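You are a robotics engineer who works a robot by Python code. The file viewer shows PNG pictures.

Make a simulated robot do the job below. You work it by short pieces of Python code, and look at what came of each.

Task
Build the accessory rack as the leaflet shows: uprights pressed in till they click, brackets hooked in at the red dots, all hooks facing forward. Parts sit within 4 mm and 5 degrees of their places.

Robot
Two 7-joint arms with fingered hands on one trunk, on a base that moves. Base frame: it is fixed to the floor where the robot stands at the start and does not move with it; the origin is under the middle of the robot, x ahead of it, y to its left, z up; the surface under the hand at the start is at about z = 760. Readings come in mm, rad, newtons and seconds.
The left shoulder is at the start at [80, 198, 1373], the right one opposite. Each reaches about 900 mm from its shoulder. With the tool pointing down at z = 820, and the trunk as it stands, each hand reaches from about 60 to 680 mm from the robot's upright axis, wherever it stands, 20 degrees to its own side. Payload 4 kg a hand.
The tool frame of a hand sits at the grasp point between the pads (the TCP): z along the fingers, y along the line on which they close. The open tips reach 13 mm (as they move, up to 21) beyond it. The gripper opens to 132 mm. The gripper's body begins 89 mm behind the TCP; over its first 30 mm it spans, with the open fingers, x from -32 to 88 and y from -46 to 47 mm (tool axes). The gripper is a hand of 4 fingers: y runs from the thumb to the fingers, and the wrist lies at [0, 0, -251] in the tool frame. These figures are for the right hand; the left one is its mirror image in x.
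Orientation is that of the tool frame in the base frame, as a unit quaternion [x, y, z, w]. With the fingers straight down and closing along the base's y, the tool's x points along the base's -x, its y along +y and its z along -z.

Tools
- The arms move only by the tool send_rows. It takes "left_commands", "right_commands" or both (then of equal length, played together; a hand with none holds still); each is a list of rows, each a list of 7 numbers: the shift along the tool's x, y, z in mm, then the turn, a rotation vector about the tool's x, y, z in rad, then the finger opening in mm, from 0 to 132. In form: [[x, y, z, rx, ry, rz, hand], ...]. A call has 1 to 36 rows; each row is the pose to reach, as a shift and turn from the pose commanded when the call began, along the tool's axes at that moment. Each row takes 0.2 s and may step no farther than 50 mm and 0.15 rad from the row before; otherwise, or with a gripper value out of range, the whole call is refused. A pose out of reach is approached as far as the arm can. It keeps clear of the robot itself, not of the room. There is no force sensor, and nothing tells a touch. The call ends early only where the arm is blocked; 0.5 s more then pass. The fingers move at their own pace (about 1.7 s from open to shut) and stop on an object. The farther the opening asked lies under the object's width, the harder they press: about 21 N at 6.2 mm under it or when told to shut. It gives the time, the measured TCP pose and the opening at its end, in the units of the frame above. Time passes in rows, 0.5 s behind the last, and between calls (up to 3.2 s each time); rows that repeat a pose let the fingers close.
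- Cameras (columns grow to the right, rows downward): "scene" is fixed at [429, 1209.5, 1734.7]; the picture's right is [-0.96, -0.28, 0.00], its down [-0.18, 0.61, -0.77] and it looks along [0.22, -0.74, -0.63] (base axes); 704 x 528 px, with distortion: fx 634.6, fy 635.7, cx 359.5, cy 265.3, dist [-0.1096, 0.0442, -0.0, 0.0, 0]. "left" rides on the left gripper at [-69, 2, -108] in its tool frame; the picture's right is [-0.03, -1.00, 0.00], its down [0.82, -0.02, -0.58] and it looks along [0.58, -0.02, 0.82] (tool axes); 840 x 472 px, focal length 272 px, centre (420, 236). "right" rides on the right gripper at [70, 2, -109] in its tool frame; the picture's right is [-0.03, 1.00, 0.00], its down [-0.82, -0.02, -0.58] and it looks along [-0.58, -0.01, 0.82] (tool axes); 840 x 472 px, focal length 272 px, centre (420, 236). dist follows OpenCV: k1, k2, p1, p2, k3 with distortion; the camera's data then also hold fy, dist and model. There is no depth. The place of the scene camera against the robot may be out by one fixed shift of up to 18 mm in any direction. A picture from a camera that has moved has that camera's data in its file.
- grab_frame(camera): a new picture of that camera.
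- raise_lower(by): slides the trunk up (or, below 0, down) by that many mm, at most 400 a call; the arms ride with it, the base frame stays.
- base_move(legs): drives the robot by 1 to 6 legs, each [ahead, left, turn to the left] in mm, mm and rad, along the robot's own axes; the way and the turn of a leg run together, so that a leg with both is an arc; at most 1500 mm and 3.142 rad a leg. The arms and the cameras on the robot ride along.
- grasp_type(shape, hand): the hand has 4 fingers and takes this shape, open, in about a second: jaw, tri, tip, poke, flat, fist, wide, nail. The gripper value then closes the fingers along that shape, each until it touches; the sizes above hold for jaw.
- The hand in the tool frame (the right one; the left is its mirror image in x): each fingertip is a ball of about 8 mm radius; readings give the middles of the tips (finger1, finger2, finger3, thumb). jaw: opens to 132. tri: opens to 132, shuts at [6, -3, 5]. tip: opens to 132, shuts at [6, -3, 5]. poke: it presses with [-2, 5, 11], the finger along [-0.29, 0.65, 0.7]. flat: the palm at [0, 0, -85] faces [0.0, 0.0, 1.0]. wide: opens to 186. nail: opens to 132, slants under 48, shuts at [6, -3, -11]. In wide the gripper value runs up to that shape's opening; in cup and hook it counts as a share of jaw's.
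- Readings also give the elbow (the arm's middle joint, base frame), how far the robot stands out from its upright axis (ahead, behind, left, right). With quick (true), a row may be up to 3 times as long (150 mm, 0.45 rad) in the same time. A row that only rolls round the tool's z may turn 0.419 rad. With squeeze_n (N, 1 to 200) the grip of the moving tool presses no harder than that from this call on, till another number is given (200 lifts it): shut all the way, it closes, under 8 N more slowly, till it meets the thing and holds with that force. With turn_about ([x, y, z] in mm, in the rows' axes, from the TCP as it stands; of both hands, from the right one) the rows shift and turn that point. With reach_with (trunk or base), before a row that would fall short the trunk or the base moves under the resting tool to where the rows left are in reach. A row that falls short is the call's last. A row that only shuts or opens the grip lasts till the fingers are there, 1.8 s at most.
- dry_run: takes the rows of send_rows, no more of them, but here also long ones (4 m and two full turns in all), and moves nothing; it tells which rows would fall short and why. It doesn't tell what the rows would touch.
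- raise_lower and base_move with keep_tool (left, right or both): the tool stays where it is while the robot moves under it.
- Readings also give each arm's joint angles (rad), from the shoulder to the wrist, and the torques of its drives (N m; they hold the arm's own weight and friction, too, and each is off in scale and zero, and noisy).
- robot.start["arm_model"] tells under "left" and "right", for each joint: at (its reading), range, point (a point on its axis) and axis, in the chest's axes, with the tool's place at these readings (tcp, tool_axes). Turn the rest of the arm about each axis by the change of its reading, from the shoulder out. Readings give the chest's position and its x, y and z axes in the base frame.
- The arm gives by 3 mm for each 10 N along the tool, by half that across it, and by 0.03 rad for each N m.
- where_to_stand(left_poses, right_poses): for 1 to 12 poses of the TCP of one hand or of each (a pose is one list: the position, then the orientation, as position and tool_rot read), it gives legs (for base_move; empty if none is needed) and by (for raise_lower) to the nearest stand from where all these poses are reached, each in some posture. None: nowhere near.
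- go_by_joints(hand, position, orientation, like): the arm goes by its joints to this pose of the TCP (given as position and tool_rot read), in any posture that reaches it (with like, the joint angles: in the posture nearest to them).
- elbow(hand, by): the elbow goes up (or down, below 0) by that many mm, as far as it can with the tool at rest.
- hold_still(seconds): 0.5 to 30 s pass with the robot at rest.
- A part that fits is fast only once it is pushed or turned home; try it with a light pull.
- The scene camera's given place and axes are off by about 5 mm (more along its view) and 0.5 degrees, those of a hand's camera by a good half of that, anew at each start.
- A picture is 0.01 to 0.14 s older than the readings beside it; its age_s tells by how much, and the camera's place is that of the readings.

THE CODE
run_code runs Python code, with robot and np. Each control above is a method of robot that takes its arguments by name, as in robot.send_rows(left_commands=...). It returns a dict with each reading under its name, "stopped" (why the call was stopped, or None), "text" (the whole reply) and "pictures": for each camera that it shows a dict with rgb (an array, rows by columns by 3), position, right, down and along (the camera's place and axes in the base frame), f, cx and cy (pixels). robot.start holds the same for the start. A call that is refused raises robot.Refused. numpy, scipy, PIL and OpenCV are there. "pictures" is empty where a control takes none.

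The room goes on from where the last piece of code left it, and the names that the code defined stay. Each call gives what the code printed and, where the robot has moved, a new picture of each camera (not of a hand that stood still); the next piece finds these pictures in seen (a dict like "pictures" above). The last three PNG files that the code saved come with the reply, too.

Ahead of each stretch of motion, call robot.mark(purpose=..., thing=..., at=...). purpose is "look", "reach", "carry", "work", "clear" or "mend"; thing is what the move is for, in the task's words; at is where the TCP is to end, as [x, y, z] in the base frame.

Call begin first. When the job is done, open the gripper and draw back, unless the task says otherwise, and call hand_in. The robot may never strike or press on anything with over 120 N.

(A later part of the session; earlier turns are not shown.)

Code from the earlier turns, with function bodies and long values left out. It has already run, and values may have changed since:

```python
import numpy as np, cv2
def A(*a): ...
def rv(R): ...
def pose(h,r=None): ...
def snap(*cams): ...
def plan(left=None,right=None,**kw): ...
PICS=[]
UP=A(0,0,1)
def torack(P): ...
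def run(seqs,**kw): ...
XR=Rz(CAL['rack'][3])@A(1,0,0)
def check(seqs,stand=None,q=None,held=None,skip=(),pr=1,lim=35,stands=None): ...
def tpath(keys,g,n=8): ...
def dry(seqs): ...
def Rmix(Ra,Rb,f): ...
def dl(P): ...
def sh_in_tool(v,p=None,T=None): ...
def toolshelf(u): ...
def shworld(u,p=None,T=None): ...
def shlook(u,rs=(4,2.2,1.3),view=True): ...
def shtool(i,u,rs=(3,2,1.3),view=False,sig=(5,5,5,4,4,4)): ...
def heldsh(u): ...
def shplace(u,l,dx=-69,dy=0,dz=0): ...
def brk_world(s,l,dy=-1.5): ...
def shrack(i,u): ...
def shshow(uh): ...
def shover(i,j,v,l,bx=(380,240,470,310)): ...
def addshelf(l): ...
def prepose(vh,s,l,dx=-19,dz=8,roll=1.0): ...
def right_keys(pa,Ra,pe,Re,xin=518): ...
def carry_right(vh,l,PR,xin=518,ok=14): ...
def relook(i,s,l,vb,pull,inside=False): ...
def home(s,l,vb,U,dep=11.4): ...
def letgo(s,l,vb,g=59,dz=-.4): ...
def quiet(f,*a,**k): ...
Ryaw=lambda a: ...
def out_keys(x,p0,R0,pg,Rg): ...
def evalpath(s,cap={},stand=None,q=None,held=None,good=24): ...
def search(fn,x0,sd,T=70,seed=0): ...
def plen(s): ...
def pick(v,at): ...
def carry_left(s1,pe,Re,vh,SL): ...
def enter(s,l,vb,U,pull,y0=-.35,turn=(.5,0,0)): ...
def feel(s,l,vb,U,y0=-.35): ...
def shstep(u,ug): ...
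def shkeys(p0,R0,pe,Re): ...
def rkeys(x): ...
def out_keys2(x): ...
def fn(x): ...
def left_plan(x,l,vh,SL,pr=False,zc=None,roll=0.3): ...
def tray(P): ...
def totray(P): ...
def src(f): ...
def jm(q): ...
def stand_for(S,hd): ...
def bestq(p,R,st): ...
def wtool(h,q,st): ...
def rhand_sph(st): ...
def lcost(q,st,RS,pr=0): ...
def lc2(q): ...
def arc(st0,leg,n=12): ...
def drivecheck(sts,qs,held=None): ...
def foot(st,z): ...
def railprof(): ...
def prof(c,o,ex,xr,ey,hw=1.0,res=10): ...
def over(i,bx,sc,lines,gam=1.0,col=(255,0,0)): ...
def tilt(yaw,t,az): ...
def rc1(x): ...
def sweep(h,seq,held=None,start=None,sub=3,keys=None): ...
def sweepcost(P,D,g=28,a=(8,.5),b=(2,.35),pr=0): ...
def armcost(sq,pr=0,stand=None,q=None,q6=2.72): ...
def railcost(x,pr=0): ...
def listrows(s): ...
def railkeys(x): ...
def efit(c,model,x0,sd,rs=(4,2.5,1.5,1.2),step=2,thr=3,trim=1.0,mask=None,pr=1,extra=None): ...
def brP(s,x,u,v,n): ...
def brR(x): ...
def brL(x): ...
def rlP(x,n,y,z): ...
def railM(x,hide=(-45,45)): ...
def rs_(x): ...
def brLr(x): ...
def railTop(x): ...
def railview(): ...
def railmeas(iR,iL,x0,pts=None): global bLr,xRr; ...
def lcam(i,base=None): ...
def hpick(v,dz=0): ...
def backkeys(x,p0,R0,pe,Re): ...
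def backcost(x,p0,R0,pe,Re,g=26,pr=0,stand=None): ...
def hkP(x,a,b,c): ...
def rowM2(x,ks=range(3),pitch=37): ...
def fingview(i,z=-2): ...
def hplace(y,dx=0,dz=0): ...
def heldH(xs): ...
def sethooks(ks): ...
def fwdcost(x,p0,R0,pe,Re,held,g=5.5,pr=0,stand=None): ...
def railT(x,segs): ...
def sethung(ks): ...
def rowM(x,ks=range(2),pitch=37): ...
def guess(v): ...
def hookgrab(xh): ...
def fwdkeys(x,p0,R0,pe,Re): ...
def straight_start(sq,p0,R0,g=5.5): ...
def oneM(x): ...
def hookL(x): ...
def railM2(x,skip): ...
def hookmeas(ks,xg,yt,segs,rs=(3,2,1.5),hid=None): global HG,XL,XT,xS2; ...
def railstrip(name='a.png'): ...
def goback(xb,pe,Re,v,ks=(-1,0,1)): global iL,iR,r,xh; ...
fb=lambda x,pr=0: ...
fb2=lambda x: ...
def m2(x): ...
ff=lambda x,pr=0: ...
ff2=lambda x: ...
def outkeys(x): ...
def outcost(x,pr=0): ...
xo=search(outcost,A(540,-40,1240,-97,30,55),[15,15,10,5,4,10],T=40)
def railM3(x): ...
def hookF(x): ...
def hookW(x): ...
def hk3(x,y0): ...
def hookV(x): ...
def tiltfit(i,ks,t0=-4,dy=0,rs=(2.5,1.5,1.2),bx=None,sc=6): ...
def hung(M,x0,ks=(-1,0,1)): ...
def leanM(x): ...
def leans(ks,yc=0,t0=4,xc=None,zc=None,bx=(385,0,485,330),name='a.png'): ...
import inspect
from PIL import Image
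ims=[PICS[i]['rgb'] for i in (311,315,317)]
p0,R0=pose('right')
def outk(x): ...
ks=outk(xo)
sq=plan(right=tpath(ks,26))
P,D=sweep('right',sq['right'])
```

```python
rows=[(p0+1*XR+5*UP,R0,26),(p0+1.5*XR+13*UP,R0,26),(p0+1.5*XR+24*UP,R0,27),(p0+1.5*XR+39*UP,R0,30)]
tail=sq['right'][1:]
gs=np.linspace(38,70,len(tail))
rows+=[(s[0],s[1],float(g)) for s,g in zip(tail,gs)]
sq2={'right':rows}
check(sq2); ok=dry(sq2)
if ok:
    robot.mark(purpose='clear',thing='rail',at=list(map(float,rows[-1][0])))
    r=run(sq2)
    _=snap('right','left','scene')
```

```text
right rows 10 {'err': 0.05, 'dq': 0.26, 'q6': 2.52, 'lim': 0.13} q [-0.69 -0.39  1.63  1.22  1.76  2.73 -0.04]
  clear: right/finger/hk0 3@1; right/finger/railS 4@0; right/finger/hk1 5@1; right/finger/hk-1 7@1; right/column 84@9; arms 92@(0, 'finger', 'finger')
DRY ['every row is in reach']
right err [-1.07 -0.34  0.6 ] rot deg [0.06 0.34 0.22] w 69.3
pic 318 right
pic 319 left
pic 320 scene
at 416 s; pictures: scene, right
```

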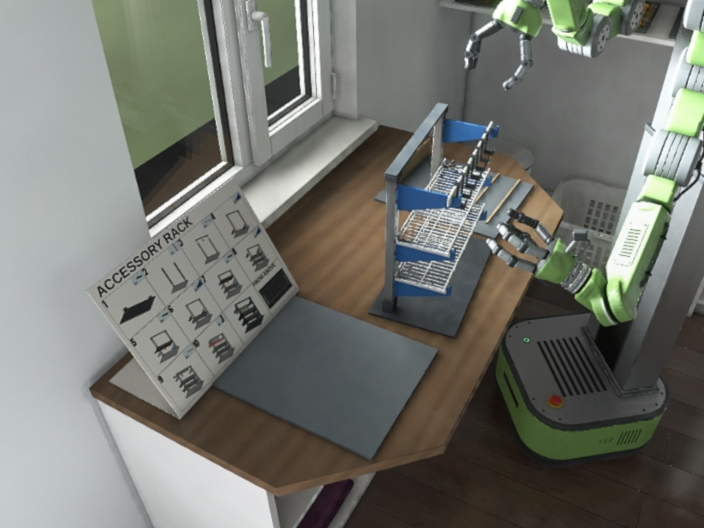

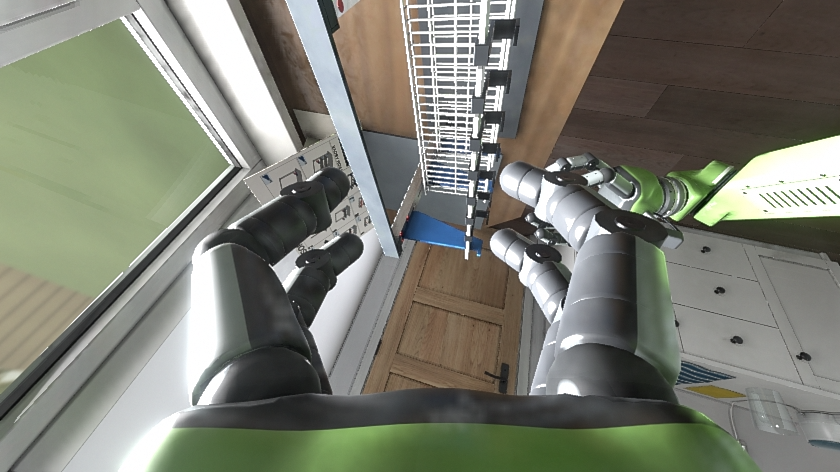

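```python
import cv2
def crop(i,bx,s):
    im=PICS[i]['rgb'][bx[1]:bx[3],bx[0]:bx[2]]
    return cv2.resize(im,None,fx=s,fy=s,interpolation=cv2.INTER_CUBIC)
bx=(320,20,770,190)
Image.fromarray(np.vstack([crop(i,bx,3) for i in (308,317,319)])).save('a.png')
bs=(360,90,520,345)
a,b=crop(309,bs,4),crop(320,bs,4)
d=np.clip(128+2*(b.astype(int)-a.astype(int)),0,255).astype(np.uint8)
Image.fromarray(np.hstack([a,b,d])).save('b.png')
bx=(380,0,540,270)
Image.fromarray(np.hstack([crop(i,bx,5) for i in (307,318)])).save('c.png')
for i in (307,318,308,319): print(i,np.round(PICS[i]['position'],1),np.round(PICS[i]['along'],3))
```

```text
307 [ 482.8 -117.2 1314.5] [ 0.34  0.78 -0.53]
318 [ 481.8 -117.1 1315.7] [ 0.33  0.78 -0.53]
308 [ 321.9  210.6 1045.3] [ 0.97 -0.12 -0.23]
319 [ 321.9  210.4 1045.3] [ 0.97 -0.12 -0.23]
at 416 s; pictures: a.png, b.png, c.png
```

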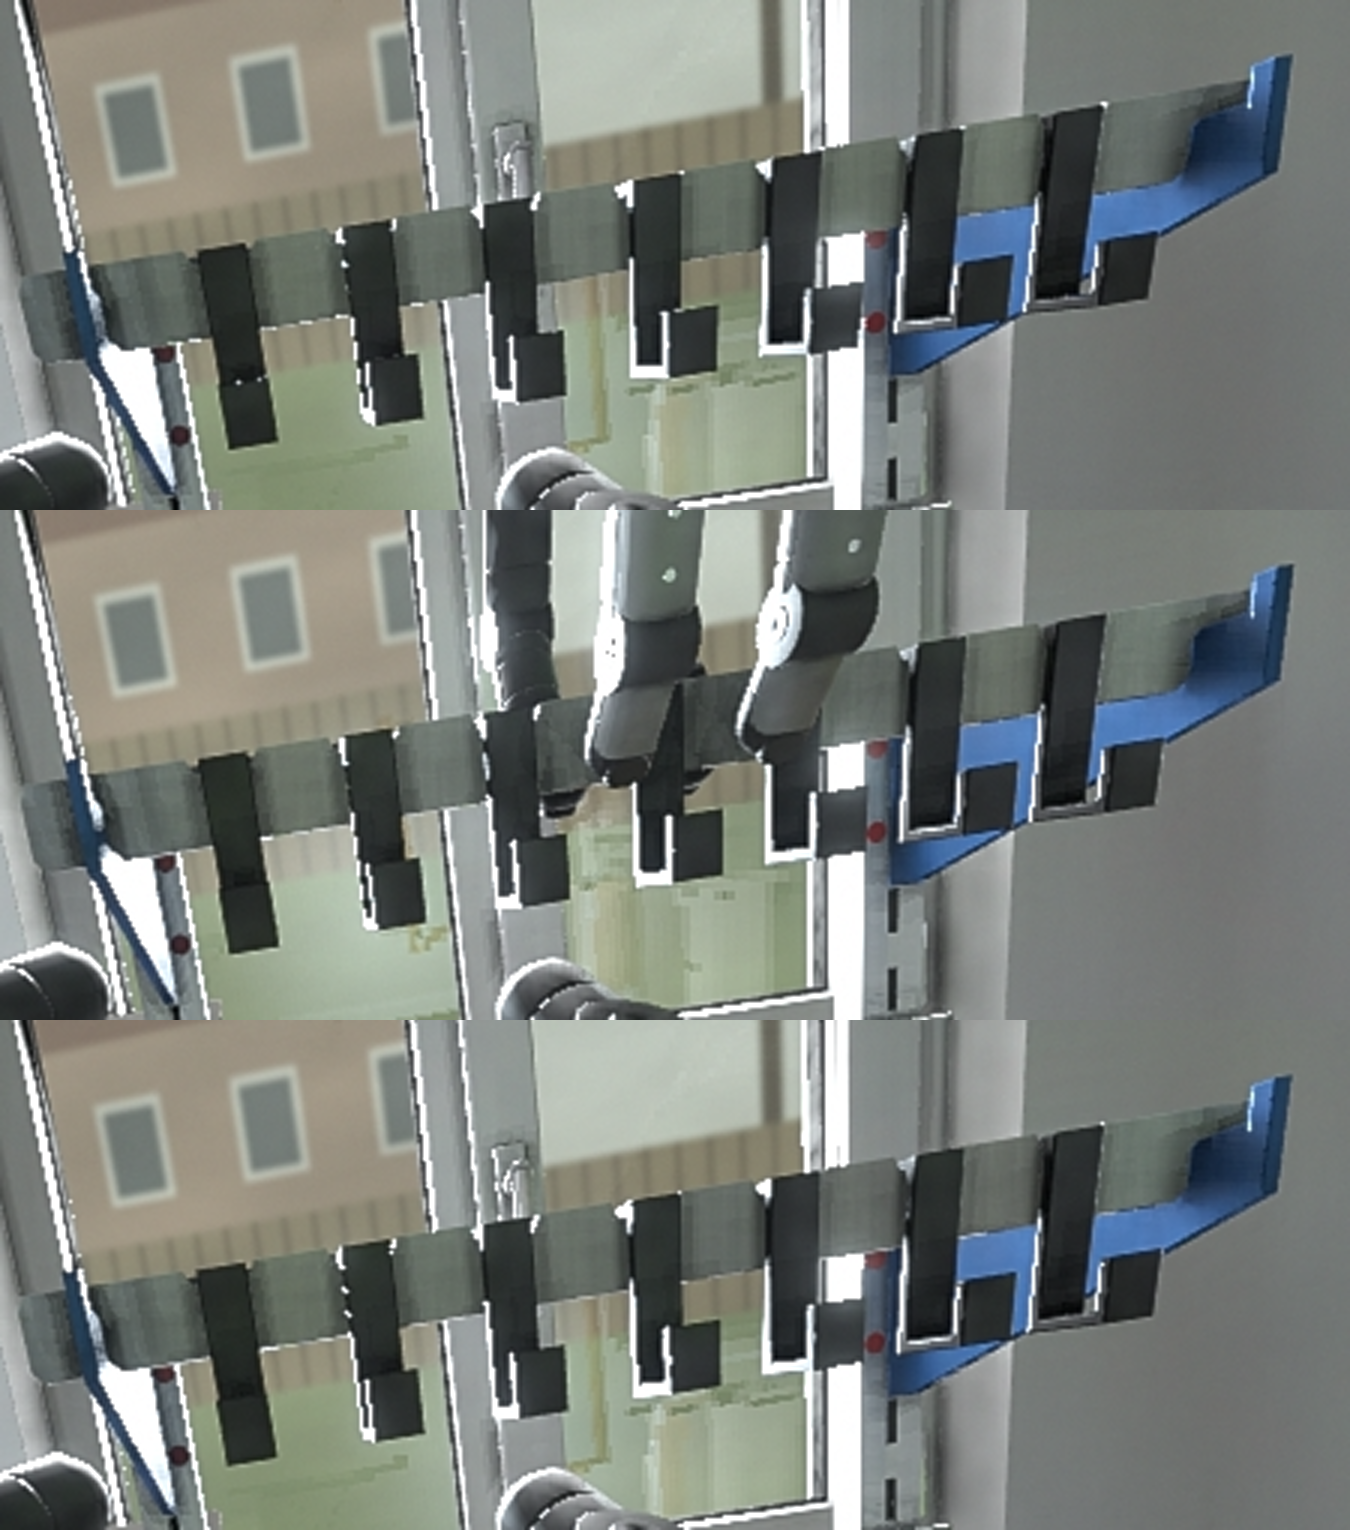

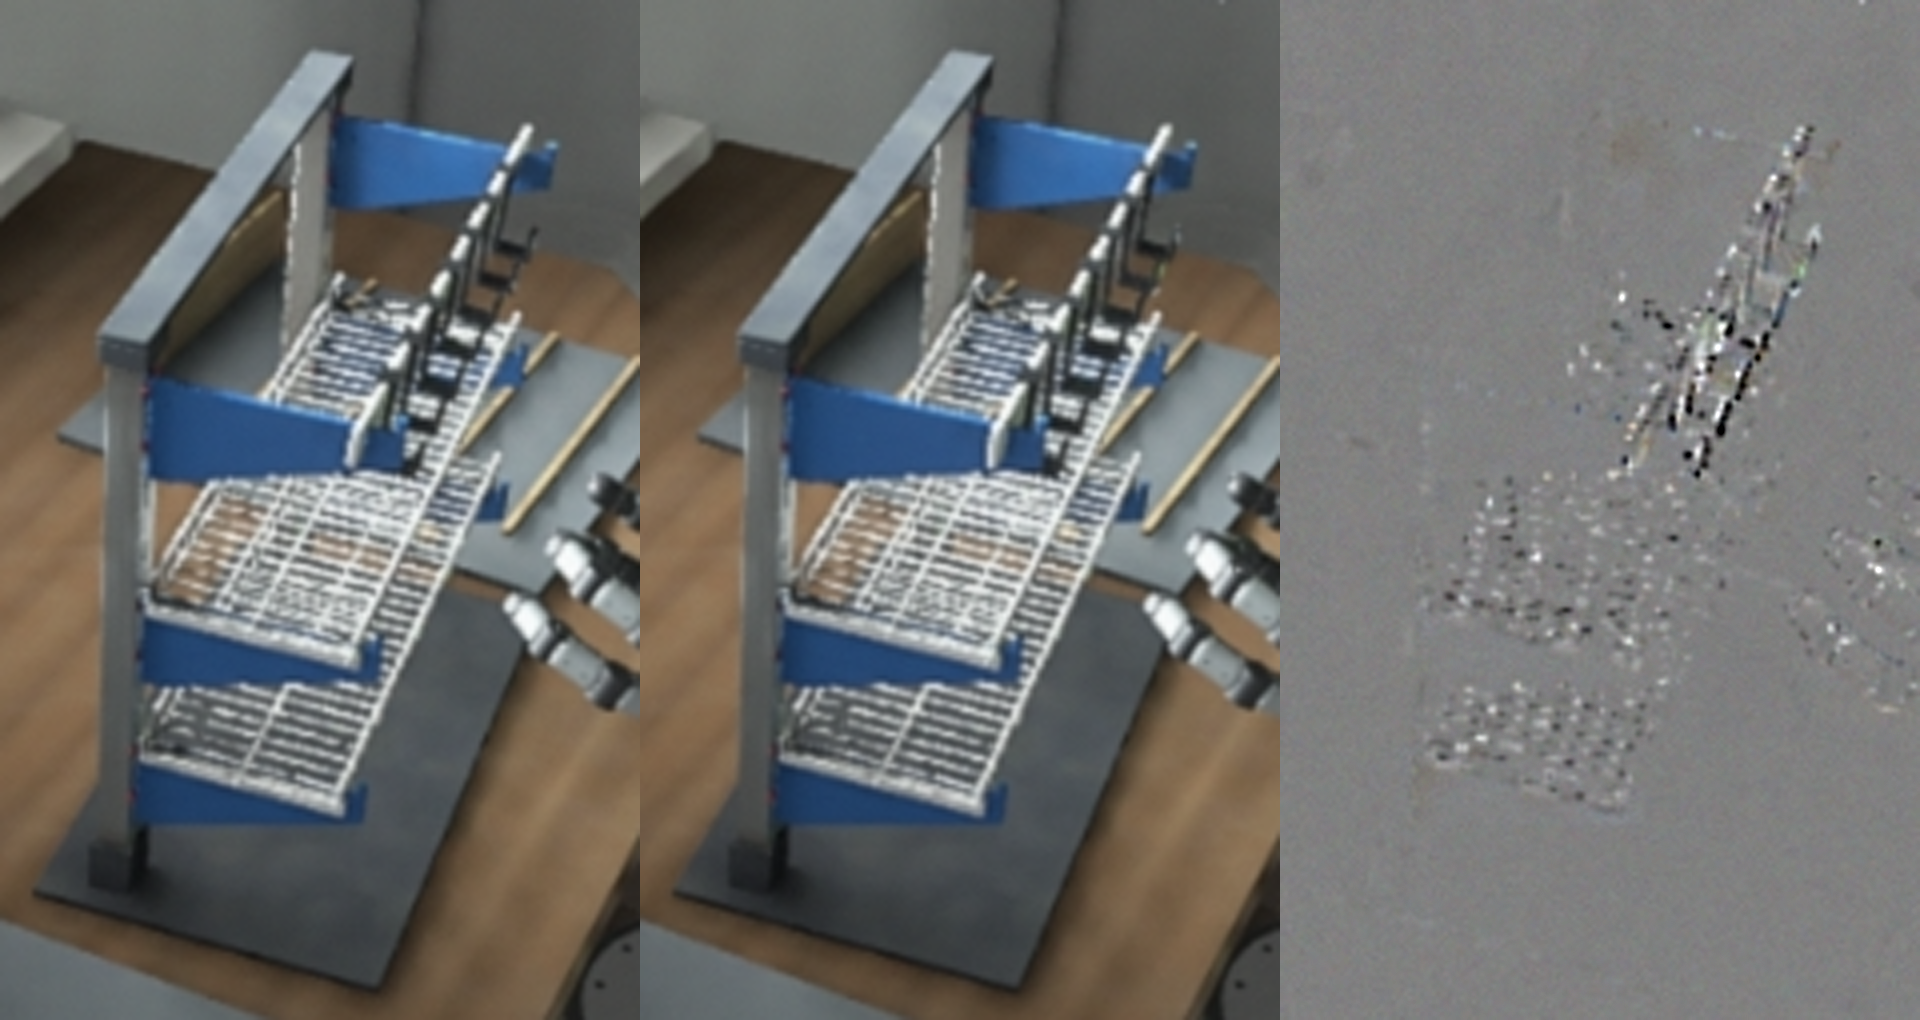

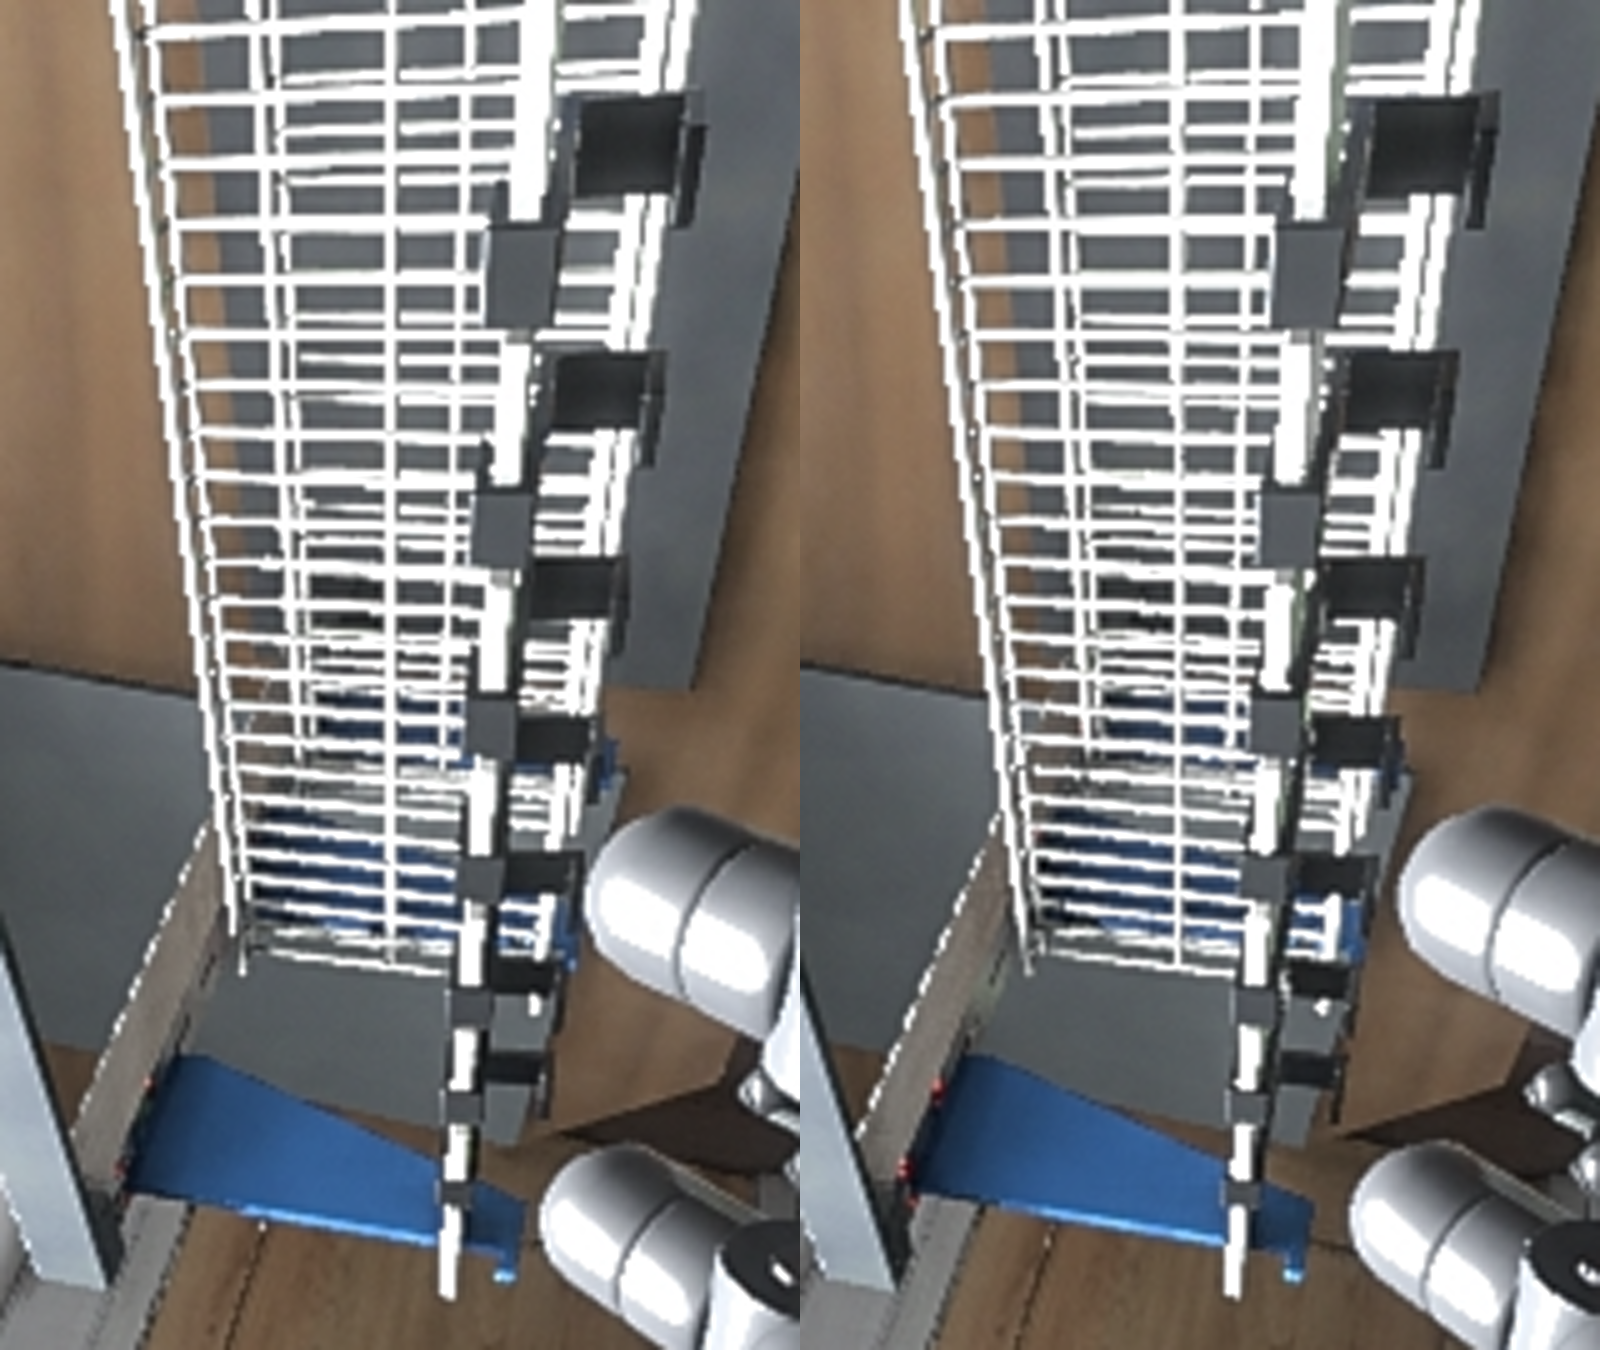

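Request:
hand_in()

```text
Handed in.
```

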